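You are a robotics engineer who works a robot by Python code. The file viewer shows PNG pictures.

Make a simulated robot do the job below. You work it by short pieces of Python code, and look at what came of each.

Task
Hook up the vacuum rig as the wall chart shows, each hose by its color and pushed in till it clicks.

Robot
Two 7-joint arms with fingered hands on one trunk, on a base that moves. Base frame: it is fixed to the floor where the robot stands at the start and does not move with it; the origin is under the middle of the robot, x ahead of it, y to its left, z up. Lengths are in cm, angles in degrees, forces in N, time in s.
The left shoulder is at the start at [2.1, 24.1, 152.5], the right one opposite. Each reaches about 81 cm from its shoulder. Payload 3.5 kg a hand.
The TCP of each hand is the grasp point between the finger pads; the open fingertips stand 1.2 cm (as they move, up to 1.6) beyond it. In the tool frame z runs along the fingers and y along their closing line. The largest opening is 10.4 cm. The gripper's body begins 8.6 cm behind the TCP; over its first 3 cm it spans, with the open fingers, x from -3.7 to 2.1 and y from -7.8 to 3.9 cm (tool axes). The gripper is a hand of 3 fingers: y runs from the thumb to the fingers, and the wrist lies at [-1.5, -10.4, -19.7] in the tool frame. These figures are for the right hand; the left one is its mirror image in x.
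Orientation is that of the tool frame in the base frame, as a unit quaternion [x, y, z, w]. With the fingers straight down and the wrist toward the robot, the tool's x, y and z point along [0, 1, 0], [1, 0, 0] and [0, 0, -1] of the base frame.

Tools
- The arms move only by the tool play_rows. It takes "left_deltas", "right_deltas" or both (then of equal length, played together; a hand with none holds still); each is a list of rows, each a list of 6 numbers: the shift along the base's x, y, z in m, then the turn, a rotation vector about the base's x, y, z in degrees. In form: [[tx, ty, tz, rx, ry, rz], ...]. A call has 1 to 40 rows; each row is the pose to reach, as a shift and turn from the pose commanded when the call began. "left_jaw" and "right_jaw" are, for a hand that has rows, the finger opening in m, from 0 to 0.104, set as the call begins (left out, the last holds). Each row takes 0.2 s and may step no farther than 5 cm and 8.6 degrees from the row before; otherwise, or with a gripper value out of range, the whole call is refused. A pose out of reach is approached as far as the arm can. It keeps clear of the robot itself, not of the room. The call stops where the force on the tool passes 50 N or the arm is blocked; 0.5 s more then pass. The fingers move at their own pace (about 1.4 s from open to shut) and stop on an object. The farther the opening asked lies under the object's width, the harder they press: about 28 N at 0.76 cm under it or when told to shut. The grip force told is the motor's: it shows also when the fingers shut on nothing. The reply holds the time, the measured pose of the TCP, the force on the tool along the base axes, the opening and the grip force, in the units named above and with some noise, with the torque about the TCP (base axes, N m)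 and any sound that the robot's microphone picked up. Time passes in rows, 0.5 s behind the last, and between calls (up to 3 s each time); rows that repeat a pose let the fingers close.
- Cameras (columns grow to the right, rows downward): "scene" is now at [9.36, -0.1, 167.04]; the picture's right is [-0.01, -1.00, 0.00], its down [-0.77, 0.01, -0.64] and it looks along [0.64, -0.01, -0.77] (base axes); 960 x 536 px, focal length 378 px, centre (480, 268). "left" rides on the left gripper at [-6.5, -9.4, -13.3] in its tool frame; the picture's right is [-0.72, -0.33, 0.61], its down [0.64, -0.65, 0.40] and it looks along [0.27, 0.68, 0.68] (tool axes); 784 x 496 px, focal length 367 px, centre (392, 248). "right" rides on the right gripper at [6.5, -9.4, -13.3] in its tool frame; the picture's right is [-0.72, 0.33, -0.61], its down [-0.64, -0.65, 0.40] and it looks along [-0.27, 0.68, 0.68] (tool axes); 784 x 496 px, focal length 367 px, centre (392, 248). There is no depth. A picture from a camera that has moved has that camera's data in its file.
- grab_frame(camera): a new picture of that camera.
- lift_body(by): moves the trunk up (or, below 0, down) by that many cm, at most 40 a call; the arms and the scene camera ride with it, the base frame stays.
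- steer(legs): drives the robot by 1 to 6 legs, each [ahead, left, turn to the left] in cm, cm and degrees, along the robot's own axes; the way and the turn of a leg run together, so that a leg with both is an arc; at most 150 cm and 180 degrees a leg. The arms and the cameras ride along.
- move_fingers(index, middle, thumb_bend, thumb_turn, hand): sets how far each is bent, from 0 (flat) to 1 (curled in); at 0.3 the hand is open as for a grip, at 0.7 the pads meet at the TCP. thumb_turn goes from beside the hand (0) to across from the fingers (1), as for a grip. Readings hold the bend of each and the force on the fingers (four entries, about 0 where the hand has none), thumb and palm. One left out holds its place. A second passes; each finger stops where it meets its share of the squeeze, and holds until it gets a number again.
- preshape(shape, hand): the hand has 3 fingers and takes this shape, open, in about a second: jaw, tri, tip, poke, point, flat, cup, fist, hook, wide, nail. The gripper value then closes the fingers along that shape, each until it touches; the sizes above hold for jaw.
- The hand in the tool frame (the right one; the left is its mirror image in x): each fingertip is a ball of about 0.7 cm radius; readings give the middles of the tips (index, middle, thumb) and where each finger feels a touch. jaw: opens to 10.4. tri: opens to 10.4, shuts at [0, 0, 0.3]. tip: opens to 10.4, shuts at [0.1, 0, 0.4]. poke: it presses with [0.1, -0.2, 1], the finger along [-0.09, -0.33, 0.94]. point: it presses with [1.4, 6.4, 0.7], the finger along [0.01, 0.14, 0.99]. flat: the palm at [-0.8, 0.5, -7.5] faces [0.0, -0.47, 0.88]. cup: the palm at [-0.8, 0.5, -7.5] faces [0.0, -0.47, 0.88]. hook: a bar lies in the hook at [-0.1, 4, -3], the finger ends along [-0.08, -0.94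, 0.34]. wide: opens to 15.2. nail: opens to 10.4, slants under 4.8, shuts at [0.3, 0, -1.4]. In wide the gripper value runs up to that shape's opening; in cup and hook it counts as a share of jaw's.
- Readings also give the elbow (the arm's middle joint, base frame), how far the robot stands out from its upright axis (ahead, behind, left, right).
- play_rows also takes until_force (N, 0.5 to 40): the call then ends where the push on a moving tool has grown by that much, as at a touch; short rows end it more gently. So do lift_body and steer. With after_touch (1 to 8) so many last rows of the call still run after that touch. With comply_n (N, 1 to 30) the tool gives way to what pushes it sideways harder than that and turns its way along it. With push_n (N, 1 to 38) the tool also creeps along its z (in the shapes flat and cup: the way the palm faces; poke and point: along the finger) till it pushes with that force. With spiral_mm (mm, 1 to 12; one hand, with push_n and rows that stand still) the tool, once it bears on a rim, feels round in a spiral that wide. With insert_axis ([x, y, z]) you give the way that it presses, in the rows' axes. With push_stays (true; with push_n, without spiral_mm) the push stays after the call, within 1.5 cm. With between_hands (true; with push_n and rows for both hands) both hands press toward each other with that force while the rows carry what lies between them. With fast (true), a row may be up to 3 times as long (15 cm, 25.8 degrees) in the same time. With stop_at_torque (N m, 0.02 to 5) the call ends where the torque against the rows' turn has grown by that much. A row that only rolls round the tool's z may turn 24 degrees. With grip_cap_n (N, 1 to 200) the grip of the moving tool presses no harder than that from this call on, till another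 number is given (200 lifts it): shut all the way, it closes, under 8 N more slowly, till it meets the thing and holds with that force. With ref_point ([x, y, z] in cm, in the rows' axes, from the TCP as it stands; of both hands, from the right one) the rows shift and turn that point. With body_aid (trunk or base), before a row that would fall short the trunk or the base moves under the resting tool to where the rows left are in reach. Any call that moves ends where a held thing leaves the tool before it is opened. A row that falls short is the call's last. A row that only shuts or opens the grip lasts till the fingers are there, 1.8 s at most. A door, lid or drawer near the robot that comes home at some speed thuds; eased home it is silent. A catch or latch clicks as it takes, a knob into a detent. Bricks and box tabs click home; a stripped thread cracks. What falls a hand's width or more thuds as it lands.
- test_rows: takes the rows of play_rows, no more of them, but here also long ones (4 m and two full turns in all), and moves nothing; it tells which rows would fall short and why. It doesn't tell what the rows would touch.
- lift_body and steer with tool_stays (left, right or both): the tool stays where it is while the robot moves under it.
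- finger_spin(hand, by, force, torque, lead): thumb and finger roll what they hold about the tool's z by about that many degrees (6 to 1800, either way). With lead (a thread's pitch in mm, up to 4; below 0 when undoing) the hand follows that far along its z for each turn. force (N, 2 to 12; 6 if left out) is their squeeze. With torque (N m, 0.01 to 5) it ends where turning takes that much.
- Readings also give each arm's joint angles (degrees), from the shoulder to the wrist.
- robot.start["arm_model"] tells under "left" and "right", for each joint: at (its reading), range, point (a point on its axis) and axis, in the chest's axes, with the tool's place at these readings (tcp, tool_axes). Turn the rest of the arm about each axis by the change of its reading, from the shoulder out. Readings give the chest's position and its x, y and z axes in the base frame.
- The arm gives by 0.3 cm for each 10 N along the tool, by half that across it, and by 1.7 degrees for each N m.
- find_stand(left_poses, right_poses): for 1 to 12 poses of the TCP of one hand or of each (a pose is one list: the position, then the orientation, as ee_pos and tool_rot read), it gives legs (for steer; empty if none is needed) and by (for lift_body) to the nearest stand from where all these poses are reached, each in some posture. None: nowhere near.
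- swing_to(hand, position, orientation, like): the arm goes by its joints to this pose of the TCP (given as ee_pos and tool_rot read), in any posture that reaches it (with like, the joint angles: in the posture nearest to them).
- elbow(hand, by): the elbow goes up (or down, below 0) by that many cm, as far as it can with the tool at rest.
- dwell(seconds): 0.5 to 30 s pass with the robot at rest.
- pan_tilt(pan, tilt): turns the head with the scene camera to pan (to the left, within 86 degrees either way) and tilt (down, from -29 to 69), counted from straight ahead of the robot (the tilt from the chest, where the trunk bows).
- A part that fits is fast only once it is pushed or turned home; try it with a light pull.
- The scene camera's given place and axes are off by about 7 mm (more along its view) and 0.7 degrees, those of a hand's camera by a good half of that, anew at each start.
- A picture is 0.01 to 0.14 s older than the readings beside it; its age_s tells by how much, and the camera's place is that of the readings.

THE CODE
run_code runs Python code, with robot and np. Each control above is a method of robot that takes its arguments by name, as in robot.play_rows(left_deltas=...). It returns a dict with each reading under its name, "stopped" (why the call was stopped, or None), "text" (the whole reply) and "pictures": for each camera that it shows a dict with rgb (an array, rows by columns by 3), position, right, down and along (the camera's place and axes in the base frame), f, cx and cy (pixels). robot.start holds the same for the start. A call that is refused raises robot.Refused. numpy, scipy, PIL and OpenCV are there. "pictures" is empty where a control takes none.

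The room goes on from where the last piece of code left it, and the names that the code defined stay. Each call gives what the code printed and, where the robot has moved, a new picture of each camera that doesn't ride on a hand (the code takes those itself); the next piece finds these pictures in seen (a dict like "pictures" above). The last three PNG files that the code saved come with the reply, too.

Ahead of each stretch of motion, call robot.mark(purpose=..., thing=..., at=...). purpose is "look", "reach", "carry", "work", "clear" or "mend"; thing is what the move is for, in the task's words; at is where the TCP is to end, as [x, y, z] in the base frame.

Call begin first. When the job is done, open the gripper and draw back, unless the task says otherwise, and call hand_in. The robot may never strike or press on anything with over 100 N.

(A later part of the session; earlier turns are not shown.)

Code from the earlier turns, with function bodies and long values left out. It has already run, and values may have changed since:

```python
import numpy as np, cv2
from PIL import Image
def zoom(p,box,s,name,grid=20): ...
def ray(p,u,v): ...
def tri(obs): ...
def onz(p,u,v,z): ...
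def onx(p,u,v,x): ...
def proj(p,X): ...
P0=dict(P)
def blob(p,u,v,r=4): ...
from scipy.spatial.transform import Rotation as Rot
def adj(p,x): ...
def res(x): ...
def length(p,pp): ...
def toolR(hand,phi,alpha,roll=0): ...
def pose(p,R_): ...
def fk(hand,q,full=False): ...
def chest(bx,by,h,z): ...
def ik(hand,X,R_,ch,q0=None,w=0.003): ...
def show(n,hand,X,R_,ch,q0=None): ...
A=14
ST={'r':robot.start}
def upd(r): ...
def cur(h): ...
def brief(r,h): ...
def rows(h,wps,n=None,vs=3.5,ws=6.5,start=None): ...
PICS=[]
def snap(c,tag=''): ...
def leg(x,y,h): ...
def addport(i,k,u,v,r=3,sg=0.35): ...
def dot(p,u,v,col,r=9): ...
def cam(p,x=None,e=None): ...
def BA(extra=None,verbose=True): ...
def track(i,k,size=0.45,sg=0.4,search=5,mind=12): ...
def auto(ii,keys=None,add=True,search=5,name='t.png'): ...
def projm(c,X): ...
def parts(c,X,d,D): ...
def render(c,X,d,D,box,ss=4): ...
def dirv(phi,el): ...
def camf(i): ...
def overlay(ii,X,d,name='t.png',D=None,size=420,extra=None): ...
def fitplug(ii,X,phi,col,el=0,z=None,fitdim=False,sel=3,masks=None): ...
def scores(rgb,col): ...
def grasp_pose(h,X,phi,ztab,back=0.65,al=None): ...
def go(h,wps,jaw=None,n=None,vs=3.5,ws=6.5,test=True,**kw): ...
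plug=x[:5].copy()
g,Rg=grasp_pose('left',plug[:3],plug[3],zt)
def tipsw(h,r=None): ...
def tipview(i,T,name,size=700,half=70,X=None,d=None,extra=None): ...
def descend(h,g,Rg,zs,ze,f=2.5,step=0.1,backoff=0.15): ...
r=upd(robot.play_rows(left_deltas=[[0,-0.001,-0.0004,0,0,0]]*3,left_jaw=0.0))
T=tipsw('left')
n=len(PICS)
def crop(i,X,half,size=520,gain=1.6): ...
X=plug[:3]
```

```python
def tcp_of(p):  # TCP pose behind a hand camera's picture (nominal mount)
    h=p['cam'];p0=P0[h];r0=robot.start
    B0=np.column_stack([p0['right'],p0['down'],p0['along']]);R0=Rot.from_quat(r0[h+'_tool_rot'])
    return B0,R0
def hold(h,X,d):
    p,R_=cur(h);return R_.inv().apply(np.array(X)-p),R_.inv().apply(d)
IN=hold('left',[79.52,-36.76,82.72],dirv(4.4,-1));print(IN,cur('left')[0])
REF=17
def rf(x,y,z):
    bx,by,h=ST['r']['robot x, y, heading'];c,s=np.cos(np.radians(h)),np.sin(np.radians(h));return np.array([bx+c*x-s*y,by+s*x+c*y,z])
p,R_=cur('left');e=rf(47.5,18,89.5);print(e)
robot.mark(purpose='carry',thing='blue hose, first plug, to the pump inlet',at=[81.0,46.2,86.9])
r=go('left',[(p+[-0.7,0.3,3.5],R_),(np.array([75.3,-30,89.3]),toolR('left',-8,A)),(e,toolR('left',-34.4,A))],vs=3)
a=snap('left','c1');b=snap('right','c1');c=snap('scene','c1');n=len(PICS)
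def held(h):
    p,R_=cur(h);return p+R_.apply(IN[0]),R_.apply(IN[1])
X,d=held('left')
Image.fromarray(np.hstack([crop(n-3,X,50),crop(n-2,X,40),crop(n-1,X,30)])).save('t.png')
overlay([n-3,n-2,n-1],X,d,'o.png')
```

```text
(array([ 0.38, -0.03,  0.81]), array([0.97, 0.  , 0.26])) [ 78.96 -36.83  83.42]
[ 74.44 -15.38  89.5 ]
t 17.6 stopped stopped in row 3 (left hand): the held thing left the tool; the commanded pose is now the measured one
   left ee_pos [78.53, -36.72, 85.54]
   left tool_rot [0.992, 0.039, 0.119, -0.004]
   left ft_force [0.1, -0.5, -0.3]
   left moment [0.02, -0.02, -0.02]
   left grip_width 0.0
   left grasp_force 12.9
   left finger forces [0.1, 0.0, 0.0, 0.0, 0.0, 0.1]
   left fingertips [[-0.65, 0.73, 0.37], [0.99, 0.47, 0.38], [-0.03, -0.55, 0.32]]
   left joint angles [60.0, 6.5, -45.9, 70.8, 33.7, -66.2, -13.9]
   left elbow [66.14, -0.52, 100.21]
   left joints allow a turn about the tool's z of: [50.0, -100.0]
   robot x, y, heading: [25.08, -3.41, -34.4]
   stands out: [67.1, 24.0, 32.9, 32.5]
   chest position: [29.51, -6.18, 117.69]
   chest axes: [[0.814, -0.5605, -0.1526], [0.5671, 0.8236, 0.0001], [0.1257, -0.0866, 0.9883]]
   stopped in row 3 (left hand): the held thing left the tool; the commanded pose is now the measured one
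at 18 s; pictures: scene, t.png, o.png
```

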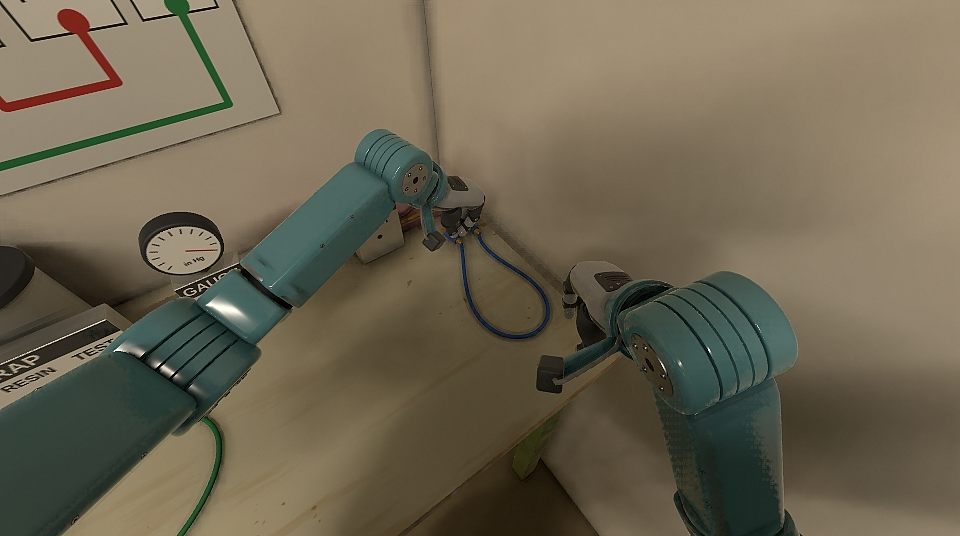

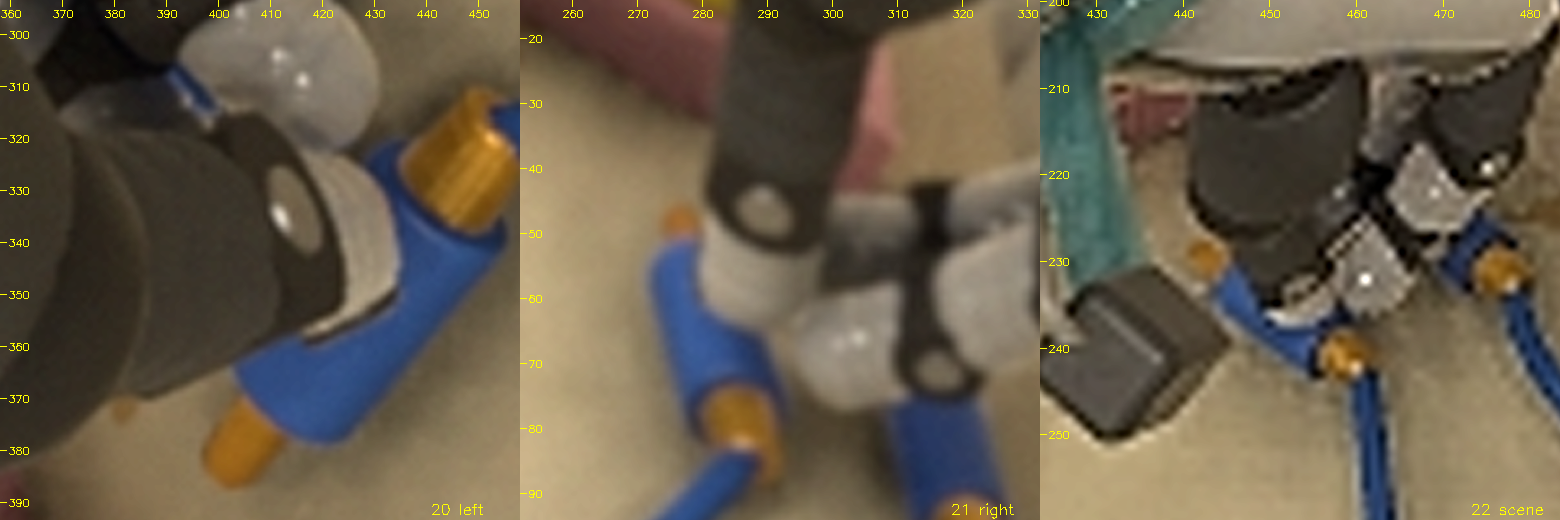

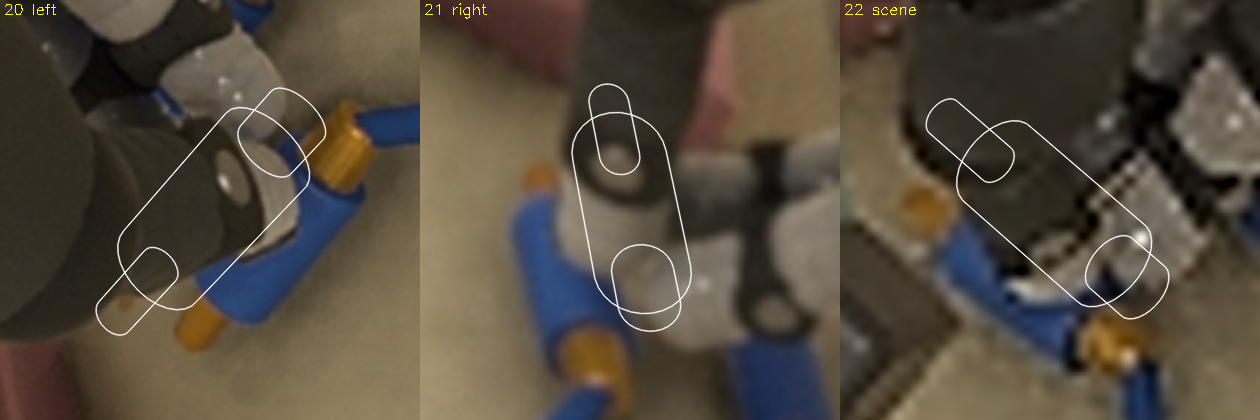

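```python
def notfinger(i):
    w=cv2.GaussianBlur(PICS[i]['rgb'].astype(np.float32),(0,0),0.8);s=w.sum(2)+25
    sat=(w.max(2)-w.min(2))/s
    m=(sat<0.095).astype(np.uint8);m=cv2.morphologyEx(m,cv2.MORPH_OPEN,np.ones((4,4),np.uint8));m=cv2.dilate(m,np.ones((3,3),np.uint8))
    return 1.0-m
x=fitplug([20,21,22],[79.55,-36.6,82.74],9,'b',z=82.74,sel=1,masks={i:notfinger(i) for i in(20,21,22)});print(x)
overlay([20,21,22],x[:3],dirv(*x[3:5]),'o.png')
Image.fromarray(np.hstack([crop(21,cur('left')[0]+[0,0,4],75,700),crop(22,cur('left')[0]+[0,0,5],60,700)])).save('t.png')
```

```text
[ 79.78 -36.9   82.74  10.04  -0.77]
at 18 s; pictures: o.png, t.png
```

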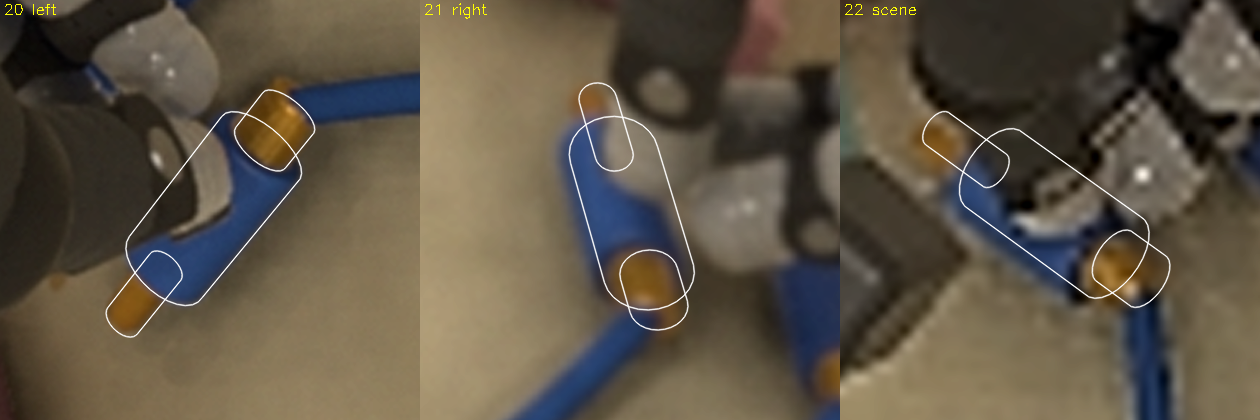

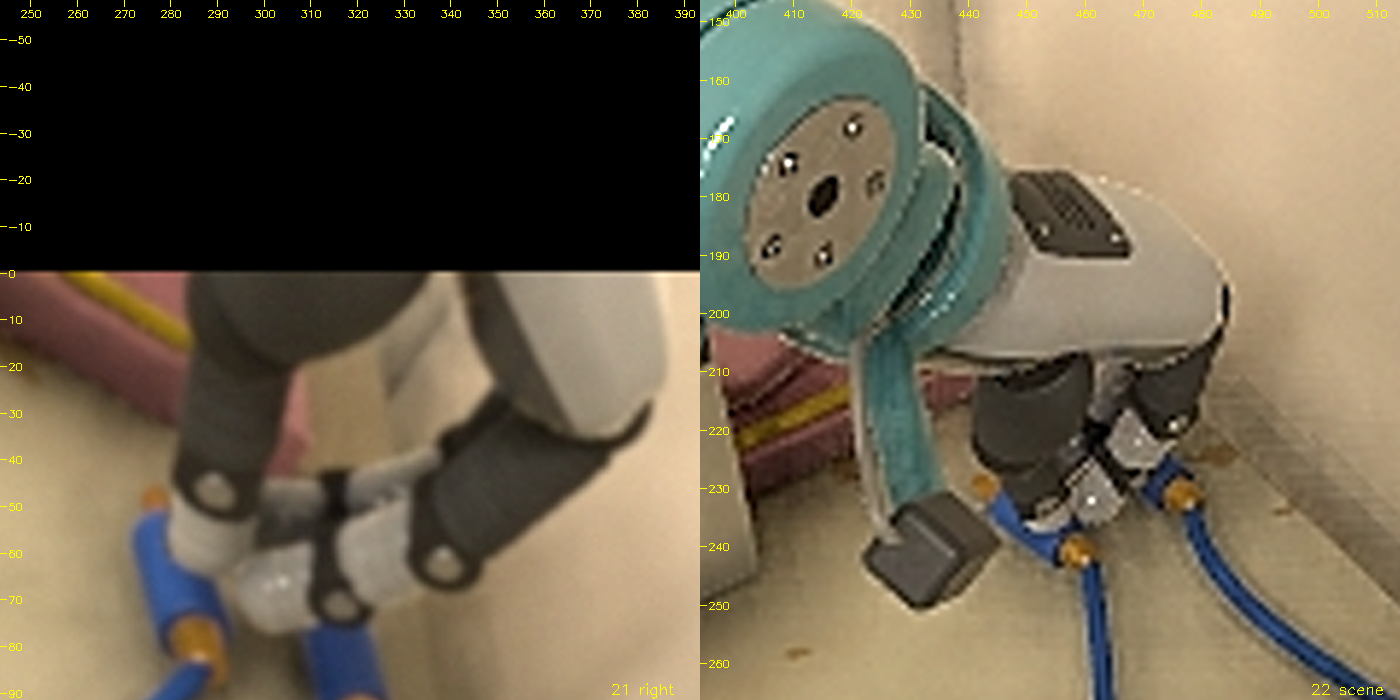

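```python
def ontoolx(i,u,v,xt,p,R_):
    o,d=ray(camf(i),u,v);ot=R_.inv().apply(o-p);dt=R_.inv().apply(d);return ot+dt*(xt-ot[0])/dt[0]
p,R_=cur('left')
for n,u,v,xt in[('idx tip',302,67.5,-0.65),('DIP disc',316.3,71.3,-1.45),('PIP disc',337.5,63,-1.8),('thumb IP disc',289,46.5,-0.9),('thumb tip',290,56,0)]:
    print(n,ontoolx(21,u,v,xt,p,R_))
print(ST['r']['left_fingertips'])
p18=np.array([78.96,-36.83,83.42])
for n,u,v,xt in[('DIP disc',311.5,89,-1.45),('thumb IP disc',272.5,57.5,-0.9)]:
    t=ontoolx(18,u,v,xt,p18,R_);print(n,t,p18+R_.apply(t))
Image.fromarray(np.hstack([crop(16,p18+[0,-2,1],45,700),crop(18,p18+[0,-2,1],45,700)])).save('t.png')
```

```text
idx tip [-0.65  0.98  0.73]
DIP disc [-1.45  1.8  -0.47]
PIP disc [-1.8   2.52 -2.9 ]
thumb IP disc [-0.9  -1.34 -1.13]
thumb tip [ 0.   -0.26  0.75]
[[-0.65, 0.73, 0.37], [0.99, 0.47, 0.38], [-0.03, -0.55, 0.32]]
DIP disc [-1.45  2.51 -0.29] [ 77.68 -39.45  83.37]
thumb IP disc [-0.9  -2.11 -1.35] [ 77.6  -34.82  84.51]
at 18 s; pictures: t.png
```

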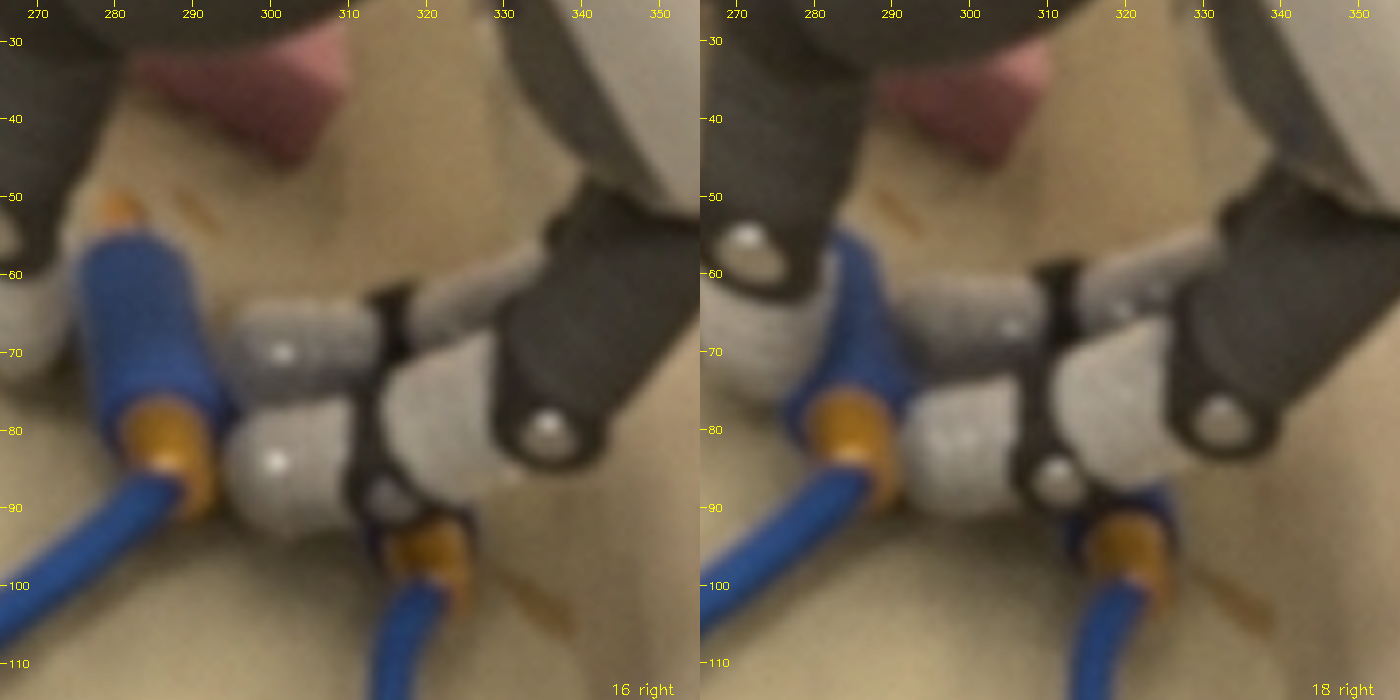

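```python
A=6
plug=np.array([79.72,-36.72,82.8,10,0])
def left_of(phi): return dirv(phi+90,0)
g,Rg=grasp_pose('left',plug[:3],plug[3],82.0,back=0.68);g=g+0.45*left_of(plug[3]);print(g)
robot.mark(purpose='mend',thing='blue hose, first plug (grip anew)',at=[float(v) for v in g])
r=go('left',[(g+[0,0,2.2],Rg)],jaw=0.029,n=3)
a=snap('left','d1');b=snap('right','d1');c=snap('scene','d1');n=len(PICS);T=tipsw('left')
X,d=plug[:3],dirv(*plug[3:5])
Image.fromarray(np.hstack([tipview(n-3,T,None,half=75,X=X,d=d,size=600),tipview(n-2,T,None,half=45,X=X,d=d,size=600),tipview(n-1,T,None,half=35,X=X,d=d,size=600)])).save('t.png')
```

```text
[ 78.97 -36.39  83.25]
t 18.7 stopped None
   left ee_pos [78.94, -36.48, 85.36]
   left tool_rot [0.995, 0.087, 0.053, -0.001]
   left ft_force [-0.2, -0.2, -0.1]
   left moment [-0.02, 0.04, 0.0]
   left grip_width 2.64
   left grasp_force 0.1
   left finger forces [0.0, 0.1, 0.0, 0.0, 0.0, 0.0]
   left fingertips [[-0.59, 2.2, 0.39], [1.08, 2.12, 0.43], [0.0, -2.23, 0.34]]
   left joint angles [60.4, 5.8, -42.2, 67.0, 37.0, -67.1, -10.9]
   left elbow [65.95, -0.83, 100.11]
   left joints allow a turn about the tool's z of: [40.0, -100.0]
   robot x, y, heading: [25.07, -3.4, -34.4]
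   stands out: [68.7, 24.0, 32.6, 32.5]
   chest position: [29.49, -6.15, 117.69]
   chest axes: [[0.814, -0.5605, -0.1523], [0.5671, 0.8236, 0.0], [0.1255, -0.0864, 0.9883]]
at 19 s; pictures: scene, t.png
```

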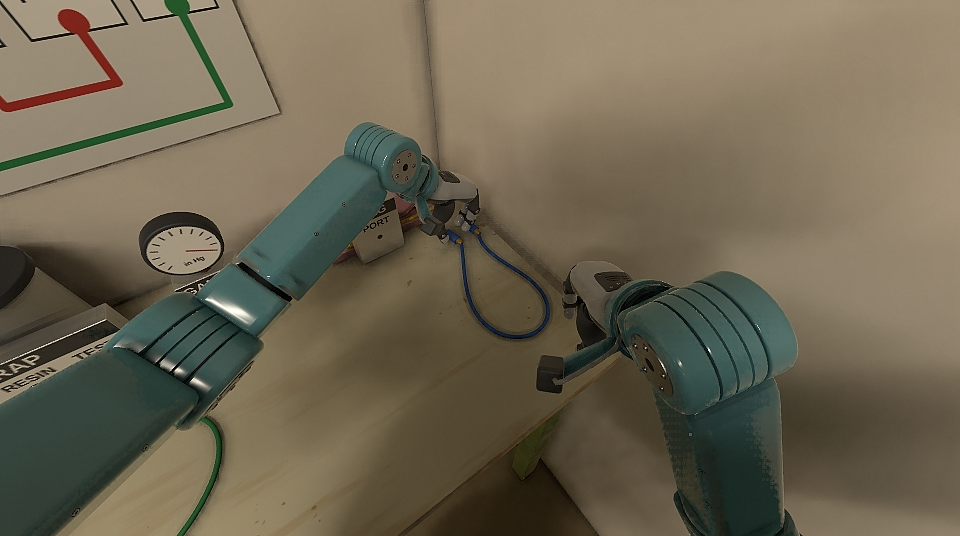

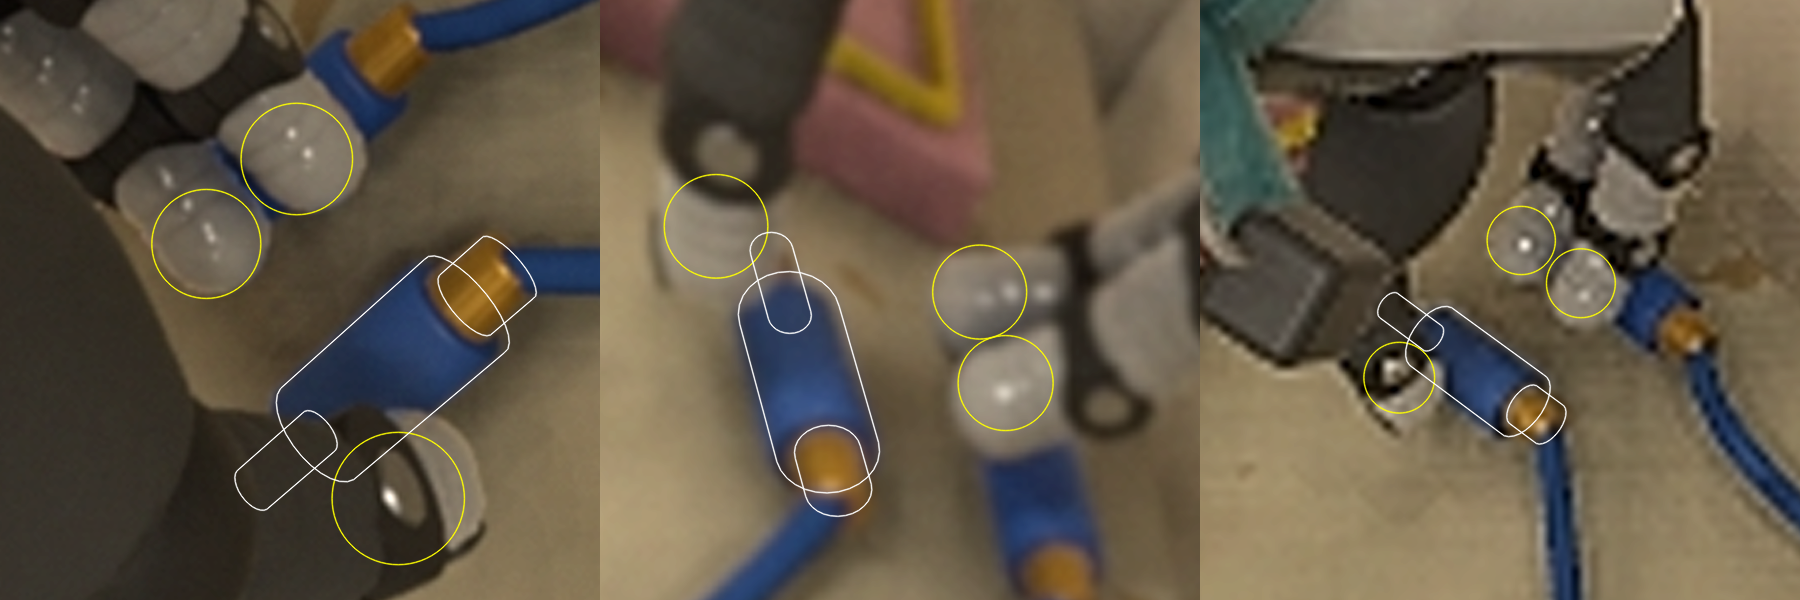

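```python
r=descend('left',g,Rg,83.8,82.5,f=3,backoff=0.03)
a=snap('left','d2');b=snap('right','d2');c=snap('scene','d2');n=len(PICS);T=tipsw('left')
Image.fromarray(np.hstack([tipview(n-3,T,None,half=75,X=X,d=d,size=600),tipview(n-2,T,None,half=45,X=X,d=d,size=600),tipview(n-1,T,None,half=35,X=X,d=d,size=600)])).save('t.png')
p,R_=cur('left');print(R_.inv().apply(a['position']-p),[R_.inv().apply(a[k]) for k in('right','down','along')])
for _ in range(3):
    rr=robot.grab_frame(camera='left');print(rr['left_ee_pos'],rr['pictures']['left']['position'],rr['left_ft_force'],rr['time'])
print(rr['text'])
```

```text
t 22.0 stopped None
   left ee_pos [78.96, -36.33, 83.37]
   left tool_rot [0.995, 0.087, 0.053, -0.008]
   left ft_force [-0.6, -0.1, 0.9]
   left moment [-0.02, -0.02, 0.0]
   left grip_width 2.65
   left grasp_force 0.0
   left finger forces [0.7, 0.0, 0.1, 0.0, 0.0, 0.0]
   left fingertips [[-0.57, 2.11, 0.34], [1.08, 2.12, 0.43], [0.0, -2.23, 0.34]]
   left joint angles [59.4, 5.3, -42.7, 64.5, 36.6, -64.7, -12.1]
   left elbow [65.5, -0.87, 100.11]
   left joints allow a turn about the tool's z of: [40.0, -100.0]
   a touch in row 12; it went on from row 18
   robot x, y, heading: [25.07, -3.4, -34.4]
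   stands out: [68.7, 24.0, 32.4, 32.5]
   chest position: [29.48, -6.15, 117.69]
   chest axes: [[0.814, -0.5605, -0.1523], [0.5671, 0.8236, 0.0], [0.1254, -0.0864, 0.9883]]
[ -6.57  -9.34 -13.23] [array([-0.72, -0.33,  0.61]), array([ 0.64, -0.65,  0.4 ]), array([0.27, 0.69, 0.68])]
Traceback (most recent call last):
  File "code25", line 7, in <module>
    rr=robot.grab_frame(camera='left');print(rr['left_ee_pos'],rr['pictures']['left']['position'],rr['left_ft_force'],rr['time'])
                                             ~~^^^^^^^^^^^^^^^
KeyError: 'left_ee_pos'
at 22 s; pictures: scene, t.png
```

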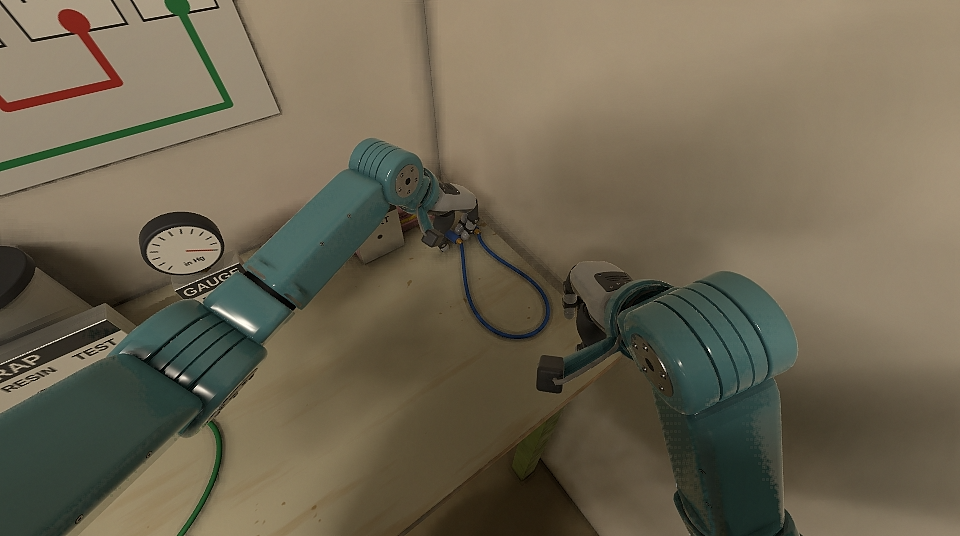

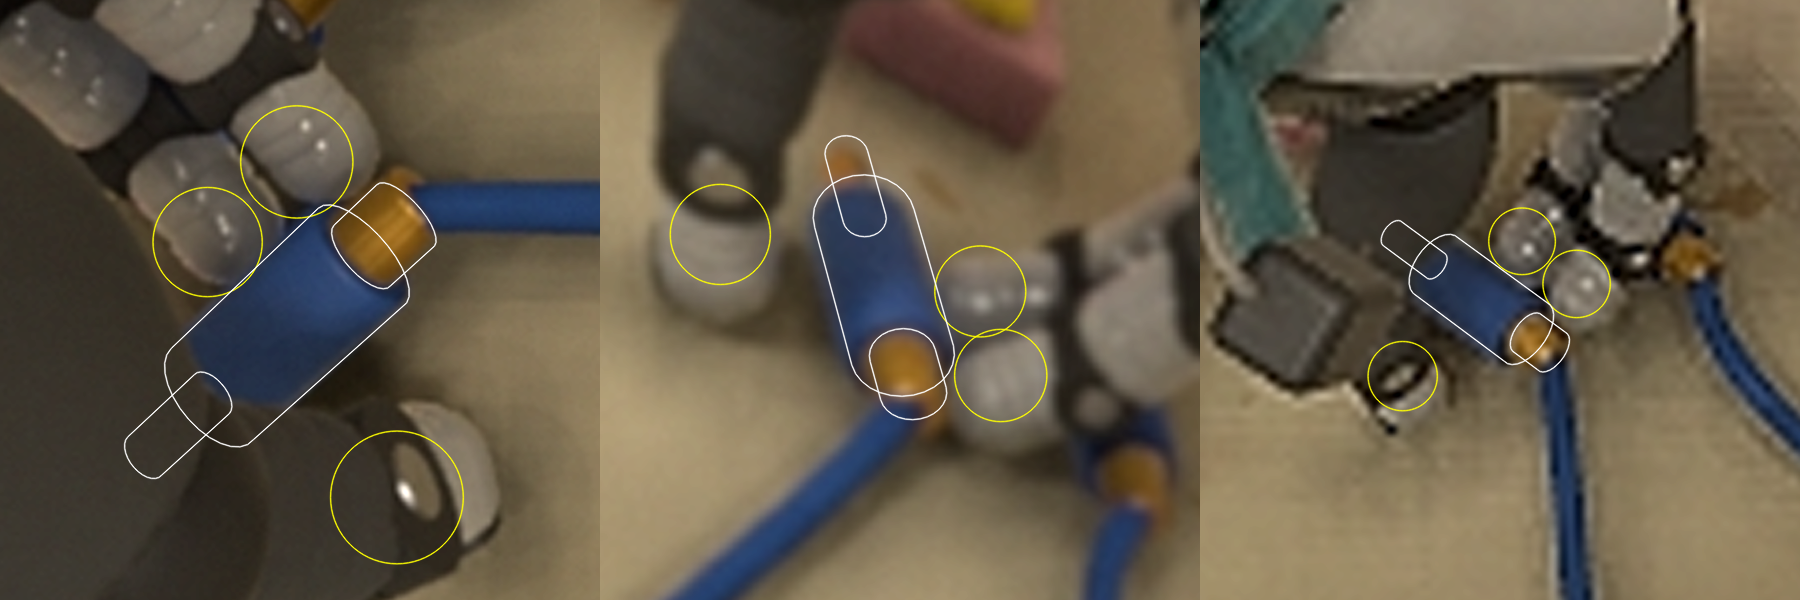

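```python
print(ST['r']['text']);print(ST['r'].keys())
def camtcp(p):
    h=p['cam'];sx=-1 if h=='left' else 1
    Bt=np.array([[-0.72,-0.33*-sx,0.61*-sx],[0.64*-sx,-0.65,0.40],[0.27*-sx,0.68,0.68]]).T
    return Bt
for i in(12,15,17,20,23,26): print(i,PICS[i]['position'],PICS[i]['along'],PICS[i]['age_s'])
print(PICS[26]['position'].tolist(),PICS[26]['right'].tolist())
```

```text
time: 22.0
left_ee_pos: [78.96, -36.33, 83.37]
left_tool_rot: [0.995, 0.087, 0.053, -0.008]
left_ft_force: [-0.6, -0.1, 0.9]
left_moment: [-0.02, -0.02, 0.0]
left_grip_width: 2.65
left_grasp_force: 0.0
left_shape: jaw
left_bend: [0.59, 0.59, 0.6, 1.0]
left_finger forces: [0.7, 0.0, 0.1, 0.0, 0.0, 0.0]
left_fingertips: [[-0.57, 2.11, 0.34], [1.08, 2.12, 0.43], [0.0, -2.23, 0.34]]
left_touch: [[-0.93, 2.2, 1.19], -, -]
left_joint angles: [59.4, 5.3, -42.7, 64.5, 36.6, -64.7, -12.1]
left_elbow: [65.5, -0.87, 100.11]
right_ee_pos: [50.51, -35.87, 91.9]
right_tool_rot: [0.885, 0.463, 0.016, 0.032]
right_ft_force: [0.1, 0.2, -0.4]
right_moment: [-0.01, -0.01, 0.03]
right_grip_width: 3.34
right_grasp_force: 0.0
right_shape: jaw
right_bend: [0.57, 0.57, 0.57, 1.0]
right_finger forces: [0.0, 0.1, 0.1, 0.0, 0.0, 0.0]
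right_fingertips: [[0.67, 2.39, 0.4], [-1.14, 2.47, 0.45], [-0.03, -2.53, 0.3]]
right_joint angles: [20.3, 5.4, -30.3, 143.9, -11.6, -115.1, 24.2]
right_elbow: [23.77, -33.16, 88.33]
left joints allow a turn about the tool's z of: [40.0, -100.0]
a touch in row 12; it went on from row 18
trunk travel left (down, up): [-27.0, 48.4]
robot x, y, heading: [25.07, -3.4, -34.4]
stands out: [68.7, 24.0, 32.4, 32.5]
chest position: [29.48, -6.15, 117.69]
chest axes: [[0.814, -0.5605, -0.1523], [0.5671, 0.8236, 0.0], [0.1254, -0.0864, 0.9883]]
head pan, tilt: [-0.7, 50.5]
dict_keys(['stopped', 'text', 'time', 'left_ee_pos', 'left_tool_rot', 'left_ft_force', 'left_moment', 'left_grip_width', 'left_grasp_force', 'left_shape', 'left_bend', 'left_finger forces', 'left_fingertips', 'left_touch', 'left_joint angles', 'left_elbow', 'right_ee_pos', 'right_tool_rot', 'right_ft_force', 'right_moment', 'right_grip_width', 'right_grasp_force', 'right_shape', 'right_bend', 'right_finger forces', 'right_fingertips', 'right_joint angles', 'right_elbow', "left joints allow a turn about the tool's z of", 'a touch in row 12; it went on from row 18', 'trunk travel left (down, up)', 'robot x, y, heading', 'stands out', 'chest position', 'chest axes', 'head pan, tilt', 'pictures'])
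12 [ 68.59 -28.46  97.43] [ 0.47 -0.65 -0.59] 0.138
15 [ 68.57 -28.16  94.81] [ 0.48 -0.65 -0.59] 0.111
17 [ 68.67 -28.33  94.85] [ 0.48 -0.65 -0.59] 0.124
20 [ 68.26 -28.27  96.89] [ 0.48 -0.65 -0.59] 0.134
23 [ 69.62 -28.6   97.9 ] [ 0.45 -0.62 -0.64] 0.131
26 [ 69.53 -28.6   95.89] [ 0.45 -0.61 -0.65] 0.124
[69.53, -28.6, 95.89] [-0.6965, 0.2124, -0.6854]
at 22 s; pictures: none, as the robot has not moved
```

```python
def brief(r,h):
    print('t',r['time'],'stopped',r['stopped'])
    for k in['ee_pos','tool_rot','ft_force','moment','grip_width','grasp_force','finger forces','fingertips','touch','joint angles','elbow']:
        if h+'_'+k in r: print('  ',h,k,r[h+'_'+k])
    for l in r['text'].split('\n'):
        if not l.startswith(('left_','right_','time','trunk','head','stands','chest axes','left joints','right joints')): print('  ',l)
r=upd(robot.play_rows(left_deltas=[[0,0,-0.0008,0,0,0]]*4,left_jaw=0.0));brief(r,'left')
a=snap('left','d3');b=snap('right','d3');c=snap('scene','d3');n=len(PICS);T=tipsw('left')
X=plug[:3]+0.4*left_of(10)
Image.fromarray(np.hstack([tipview(n-3,T,None,half=75,X=X,d=d,size=600),tipview(n-2,T,None,half=45,X=X,d=d,size=600),tipview(n-1,T,None,half=35,X=X,d=d,size=600)])).save('t.png')
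```

```text
t 24.1 stopped None
   left ee_pos [78.94, -36.35, 83.34]
   left tool_rot [0.995, 0.087, 0.053, -0.008]
   left ft_force [-0.6, 0.3, 1.4]
   left moment [-0.04, -0.01, 0.01]
   left grip_width 0.92
   left grasp_force 24.8
   left finger forces [15.2, 7.5, 0.1, 0.0, 20.9, 0.0]
   left fingertips [[-0.56, 1.22, 0.29], [1.11, 1.34, 0.34], [0.03, -0.94, 0.21]]
   left touch [[-0.58, 0.79, 0.39], [1.11, 0.92, 0.42], [0.1, -0.61, 0.33]]
   left joint angles [59.4, 5.2, -42.7, 64.4, 36.5, -64.7, -12.1]
   left elbow [65.5, -0.87, 100.11]
   robot x, y, heading: [25.07, -3.4, -34.4]
   chest position: [29.47, -6.15, 117.69]
at 24 s; pictures: scene, t.png
```

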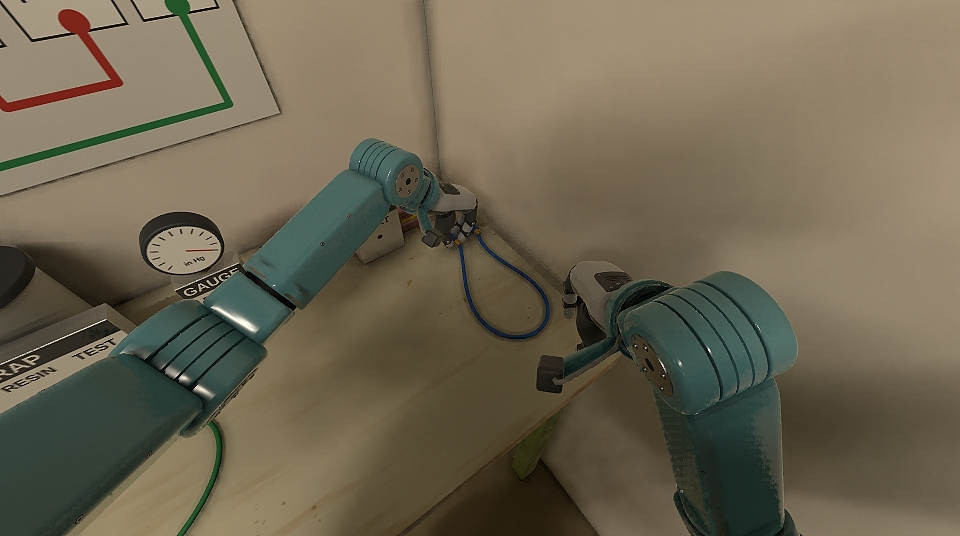

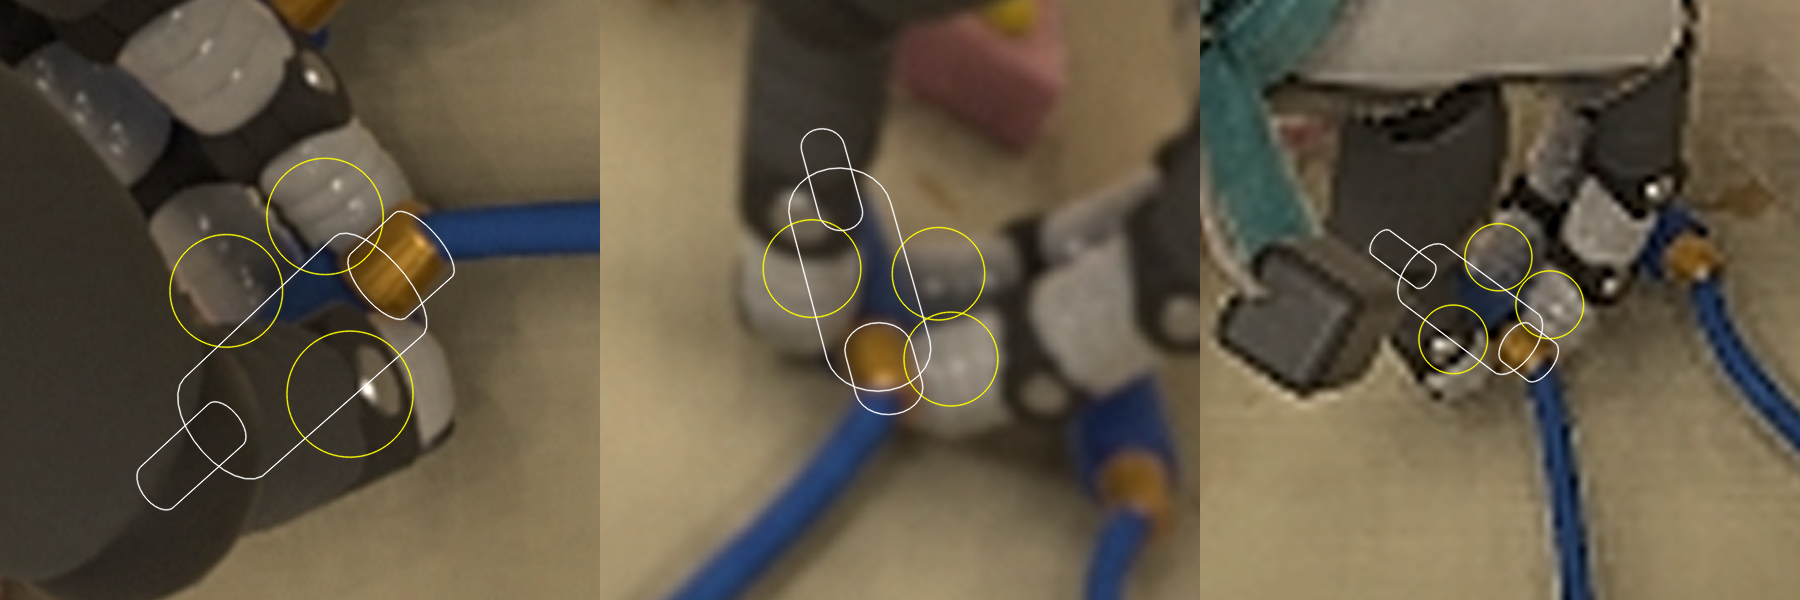

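```python
REF=n-3
r=upd(robot.play_rows(left_deltas=[[0,0,z/100,0,0,0] for z in(0.3,0.9,1.7,2.5,3.3)]));brief(r,'left')
a=snap('left','d4');b=snap('right','d4');c=snap('scene','d4');n=len(PICS)
p=cur('left')[0]
Image.fromarray(np.vstack([np.hstack([crop(REF,np.array([78.94,-36.35,83.34]),55),crop(REF+1,np.array([78.94,-36.35,83.34]),30),crop(REF+2,np.array([78.94,-36.35,83.34]),25)]),np.hstack([crop(n-3,p,55),crop(n-2,p,30),crop(n-1,p,25)])])).save('t.png')
```

```text
t 25.5 stopped stopped in row 5 (left hand): the held thing left the tool; the commanded pose is now the measured one
   left ee_pos [78.97, -36.47, 85.27]
   left tool_rot [0.995, 0.087, 0.053, -0.008]
   left ft_force [0.8, 0.4, -0.2]
   left moment [0.03, 0.0, 0.0]
   left grip_width 0.0
   left grasp_force 18.0
   left finger forces [0.1, 0.1, 0.1, 0.1, 0.1, 0.0]
   left fingertips [[-0.58, 0.58, 0.46], [1.11, 0.47, 0.31], [0.13, -0.13, 0.11]]
   left joint angles [60.5, 5.6, -42.2, 66.5, 36.8, -67.5, -11.2]
   left elbow [66.15, -0.9, 100.29]
   robot x, y, heading: [25.08, -3.4, -34.4]
   chest position: [29.5, -6.16, 117.69]
   stopped in row 5 (left hand): the held thing left the tool; the commanded pose is now the measured one
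at 26 s; pictures: scene, t.png
```

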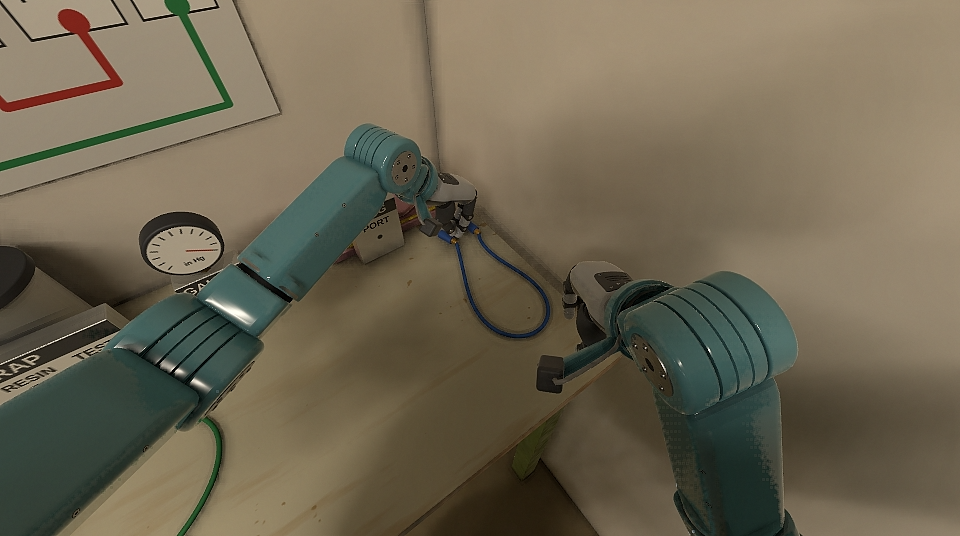

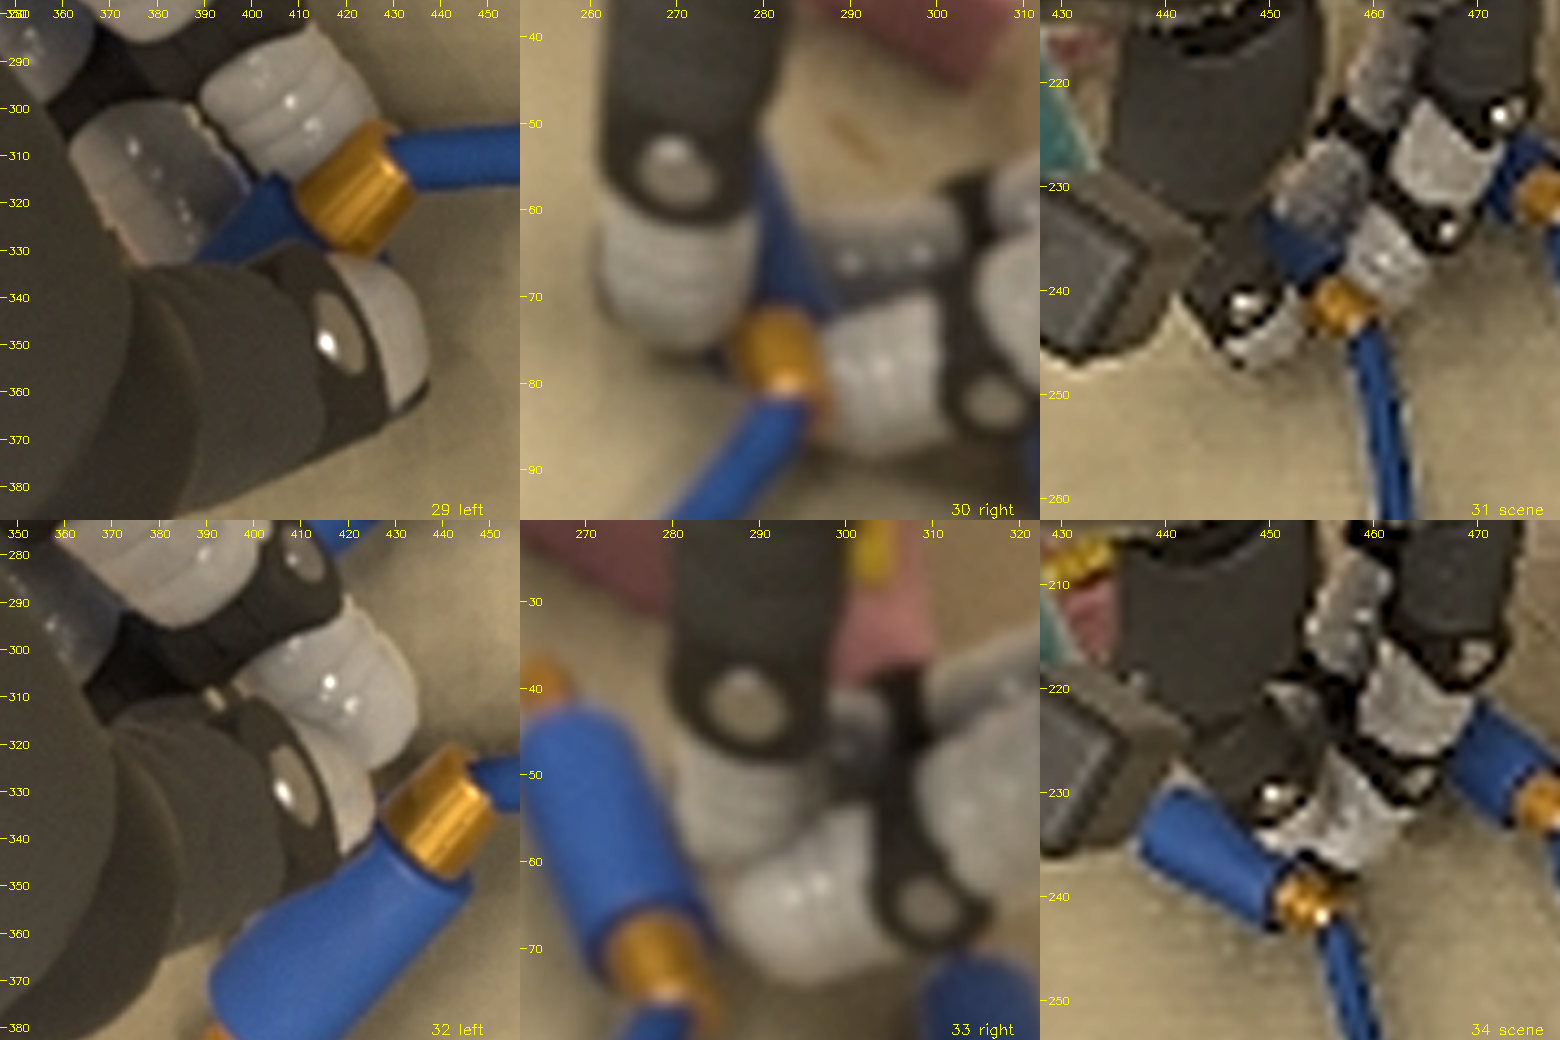

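```python
a=snap('left','d5');b=snap('right','d5');c=snap('scene','d5');n=len(PICS)
p=cur('left')[0]
Image.fromarray(np.vstack([np.hstack([crop(32,p,110),crop(33,p,60),crop(34,p,40)]),np.hstack([crop(n-3,p,110),crop(n-2,p,60),crop(n-1,p,40)])])).save('t.png')
```

```text
at 26 s; pictures: t.png
```

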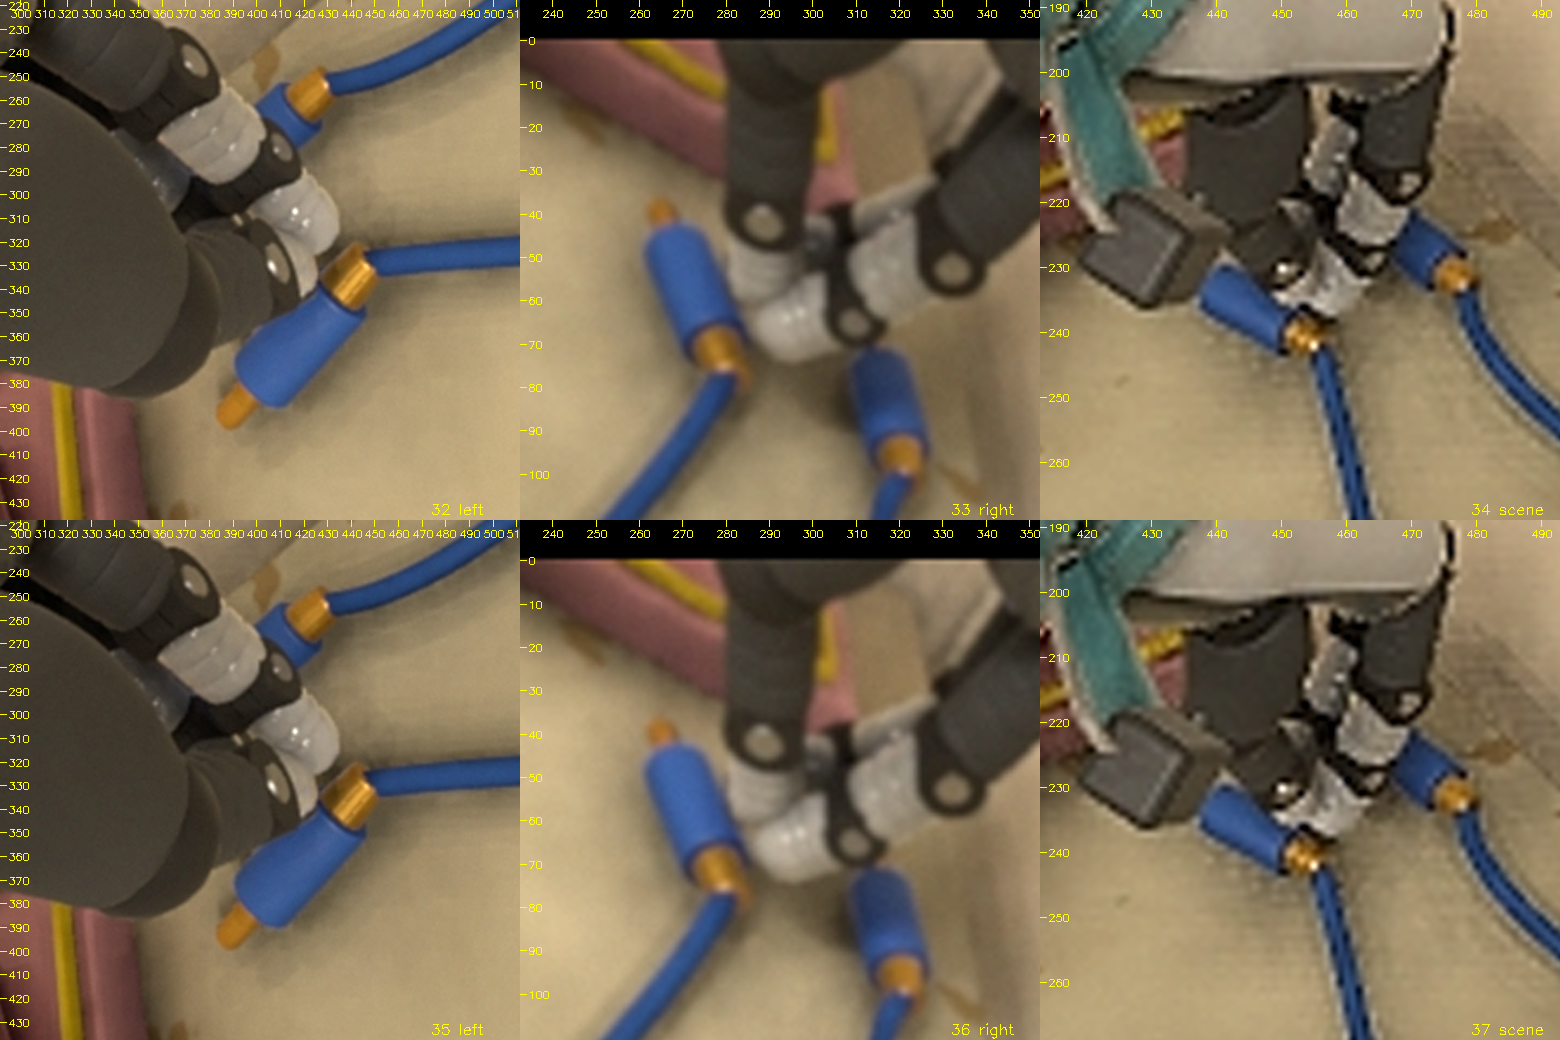

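```python
auto([12,13,14,23,24,25,35,36,37],keys=['BAG','s2','GAUGE','s1'],search=4,name='o.png')
BA(extra=lambda X:(X['s2'][2]-82.08)/0.06)
zt=82.08
x=fitplug([35,36,37],[79.9,-35.4,82.83],15,'b',z=82.83,sel=1,masks={35:notfinger(35)});print(x)
overlay([35,36,37],x[:3],dirv(*x[3:5]),'t.png')
```

```text
13 right s2 [144.2  39.5] (8.6, array([-0.5,  0.2]), 6)
14 scene BAG [379.5 236.4] (29.5, array([-0.1,  0.2]), 5)
14 scene s2 [409.  282.3] (10.6, array([-0.2,  0.3]), 4)
14 scene GAUGE [243.3 293.5] (5.5, array([ 10.8, -10.8]), 6)
14 scene s1 [185.3 419.1] (8.7, array([-4.2, -6. ]), 4)
24 right s2 [144.1  39.3] (8.5, array([-0.5,  0.1]), 6)
25 scene BAG [379.5 236.4] (28.7, array([-0.1,  0.2]), 5)
25 scene s2 [408.9 282.3] (10.5, array([-0.3,  0.3]), 4)
25 scene GAUGE [242.4 293.9] (14.9, array([  9.9, -10.4]), 6)
25 scene s1 [185.1 420.2] (10.0, array([-4.5, -4.8]), 4)
36 right s2 [144.2  39.4] (9.1, array([-0.4,  0.3]), 6)
37 scene BAG [379.5 236.3] (28.8, array([-0.1,  0.2]), 5)
37 scene s2 [409.  282.3] (10.6, array([-0.2,  0.3]), 4)
37 scene GAUGE [242.4 294.7] (14.5, array([ 9.9, -9.7]), 6)
cost 285.1 nobs 82
scene [0.61 0.39 0.35 0.42 0.28 0.19] [0.18 0.2  0.19 0.13 0.13 0.15]
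left [-0.27 -0.38  0.06  0.12 -0.37  0.18] [0.16 0.17 0.15 0.16 0.14 0.14]
right [ 0.27 -0.22 -0.2  -0.11  0.14 -0.09] [0.14 0.13 0.12 0.14 0.12 0.13]
OUT [83.99 25.57 86.1 ] [0.27 0.21 0.16]
RESIN [84.01 19.   86.11] [0.25 0.2  0.16]
TEST [84.03 12.44 86.12] [0.24 0.19 0.16]
GAUGE [84.23 -2.3  86.05] [0.22 0.18 0.16]
BAG [ 84.14 -25.26  86.15] [0.2  0.17 0.15]
PUMP [83.82 46.73 86.11] [0.31 0.26 0.16]
s1 [72.17  7.82 82.09] [0.18 0.17 0.07]
s2 [ 75.94 -25.69  82.06] [0.15 0.15 0.06]
dB [100.   -14.67 117.04] [0.96 0.24 0.39]
dR [ 99.76  12.04 117.04] [1.   0.33 0.44]
dP [ 98.79  29.91 117.42] [0.82 0.32 0.35]
dO [ 99.19  18.69 117.31] [0.76 0.25 0.31]
dG [ 99.71  -5.03 117.16] [1.19 0.24 0.52]
  big 11 GAUGE [ 2.2  -1.21]
  big 11 BAG [-0.55  1.08]
  big 11 s1 [-0.41 -2.84]
  big 14 GAUGE [-7.66  6.83]
  big 14 s1 [4.56 0.76]
  big 25 GAUGE [-6.8   6.87]
  big 25 s1 [4.83 0.15]
  big 37 GAUGE [-6.    6.23]
[ 80.65 -35.95  82.83  17.5    0.35]
at 26 s; pictures: o.png, t.png
```

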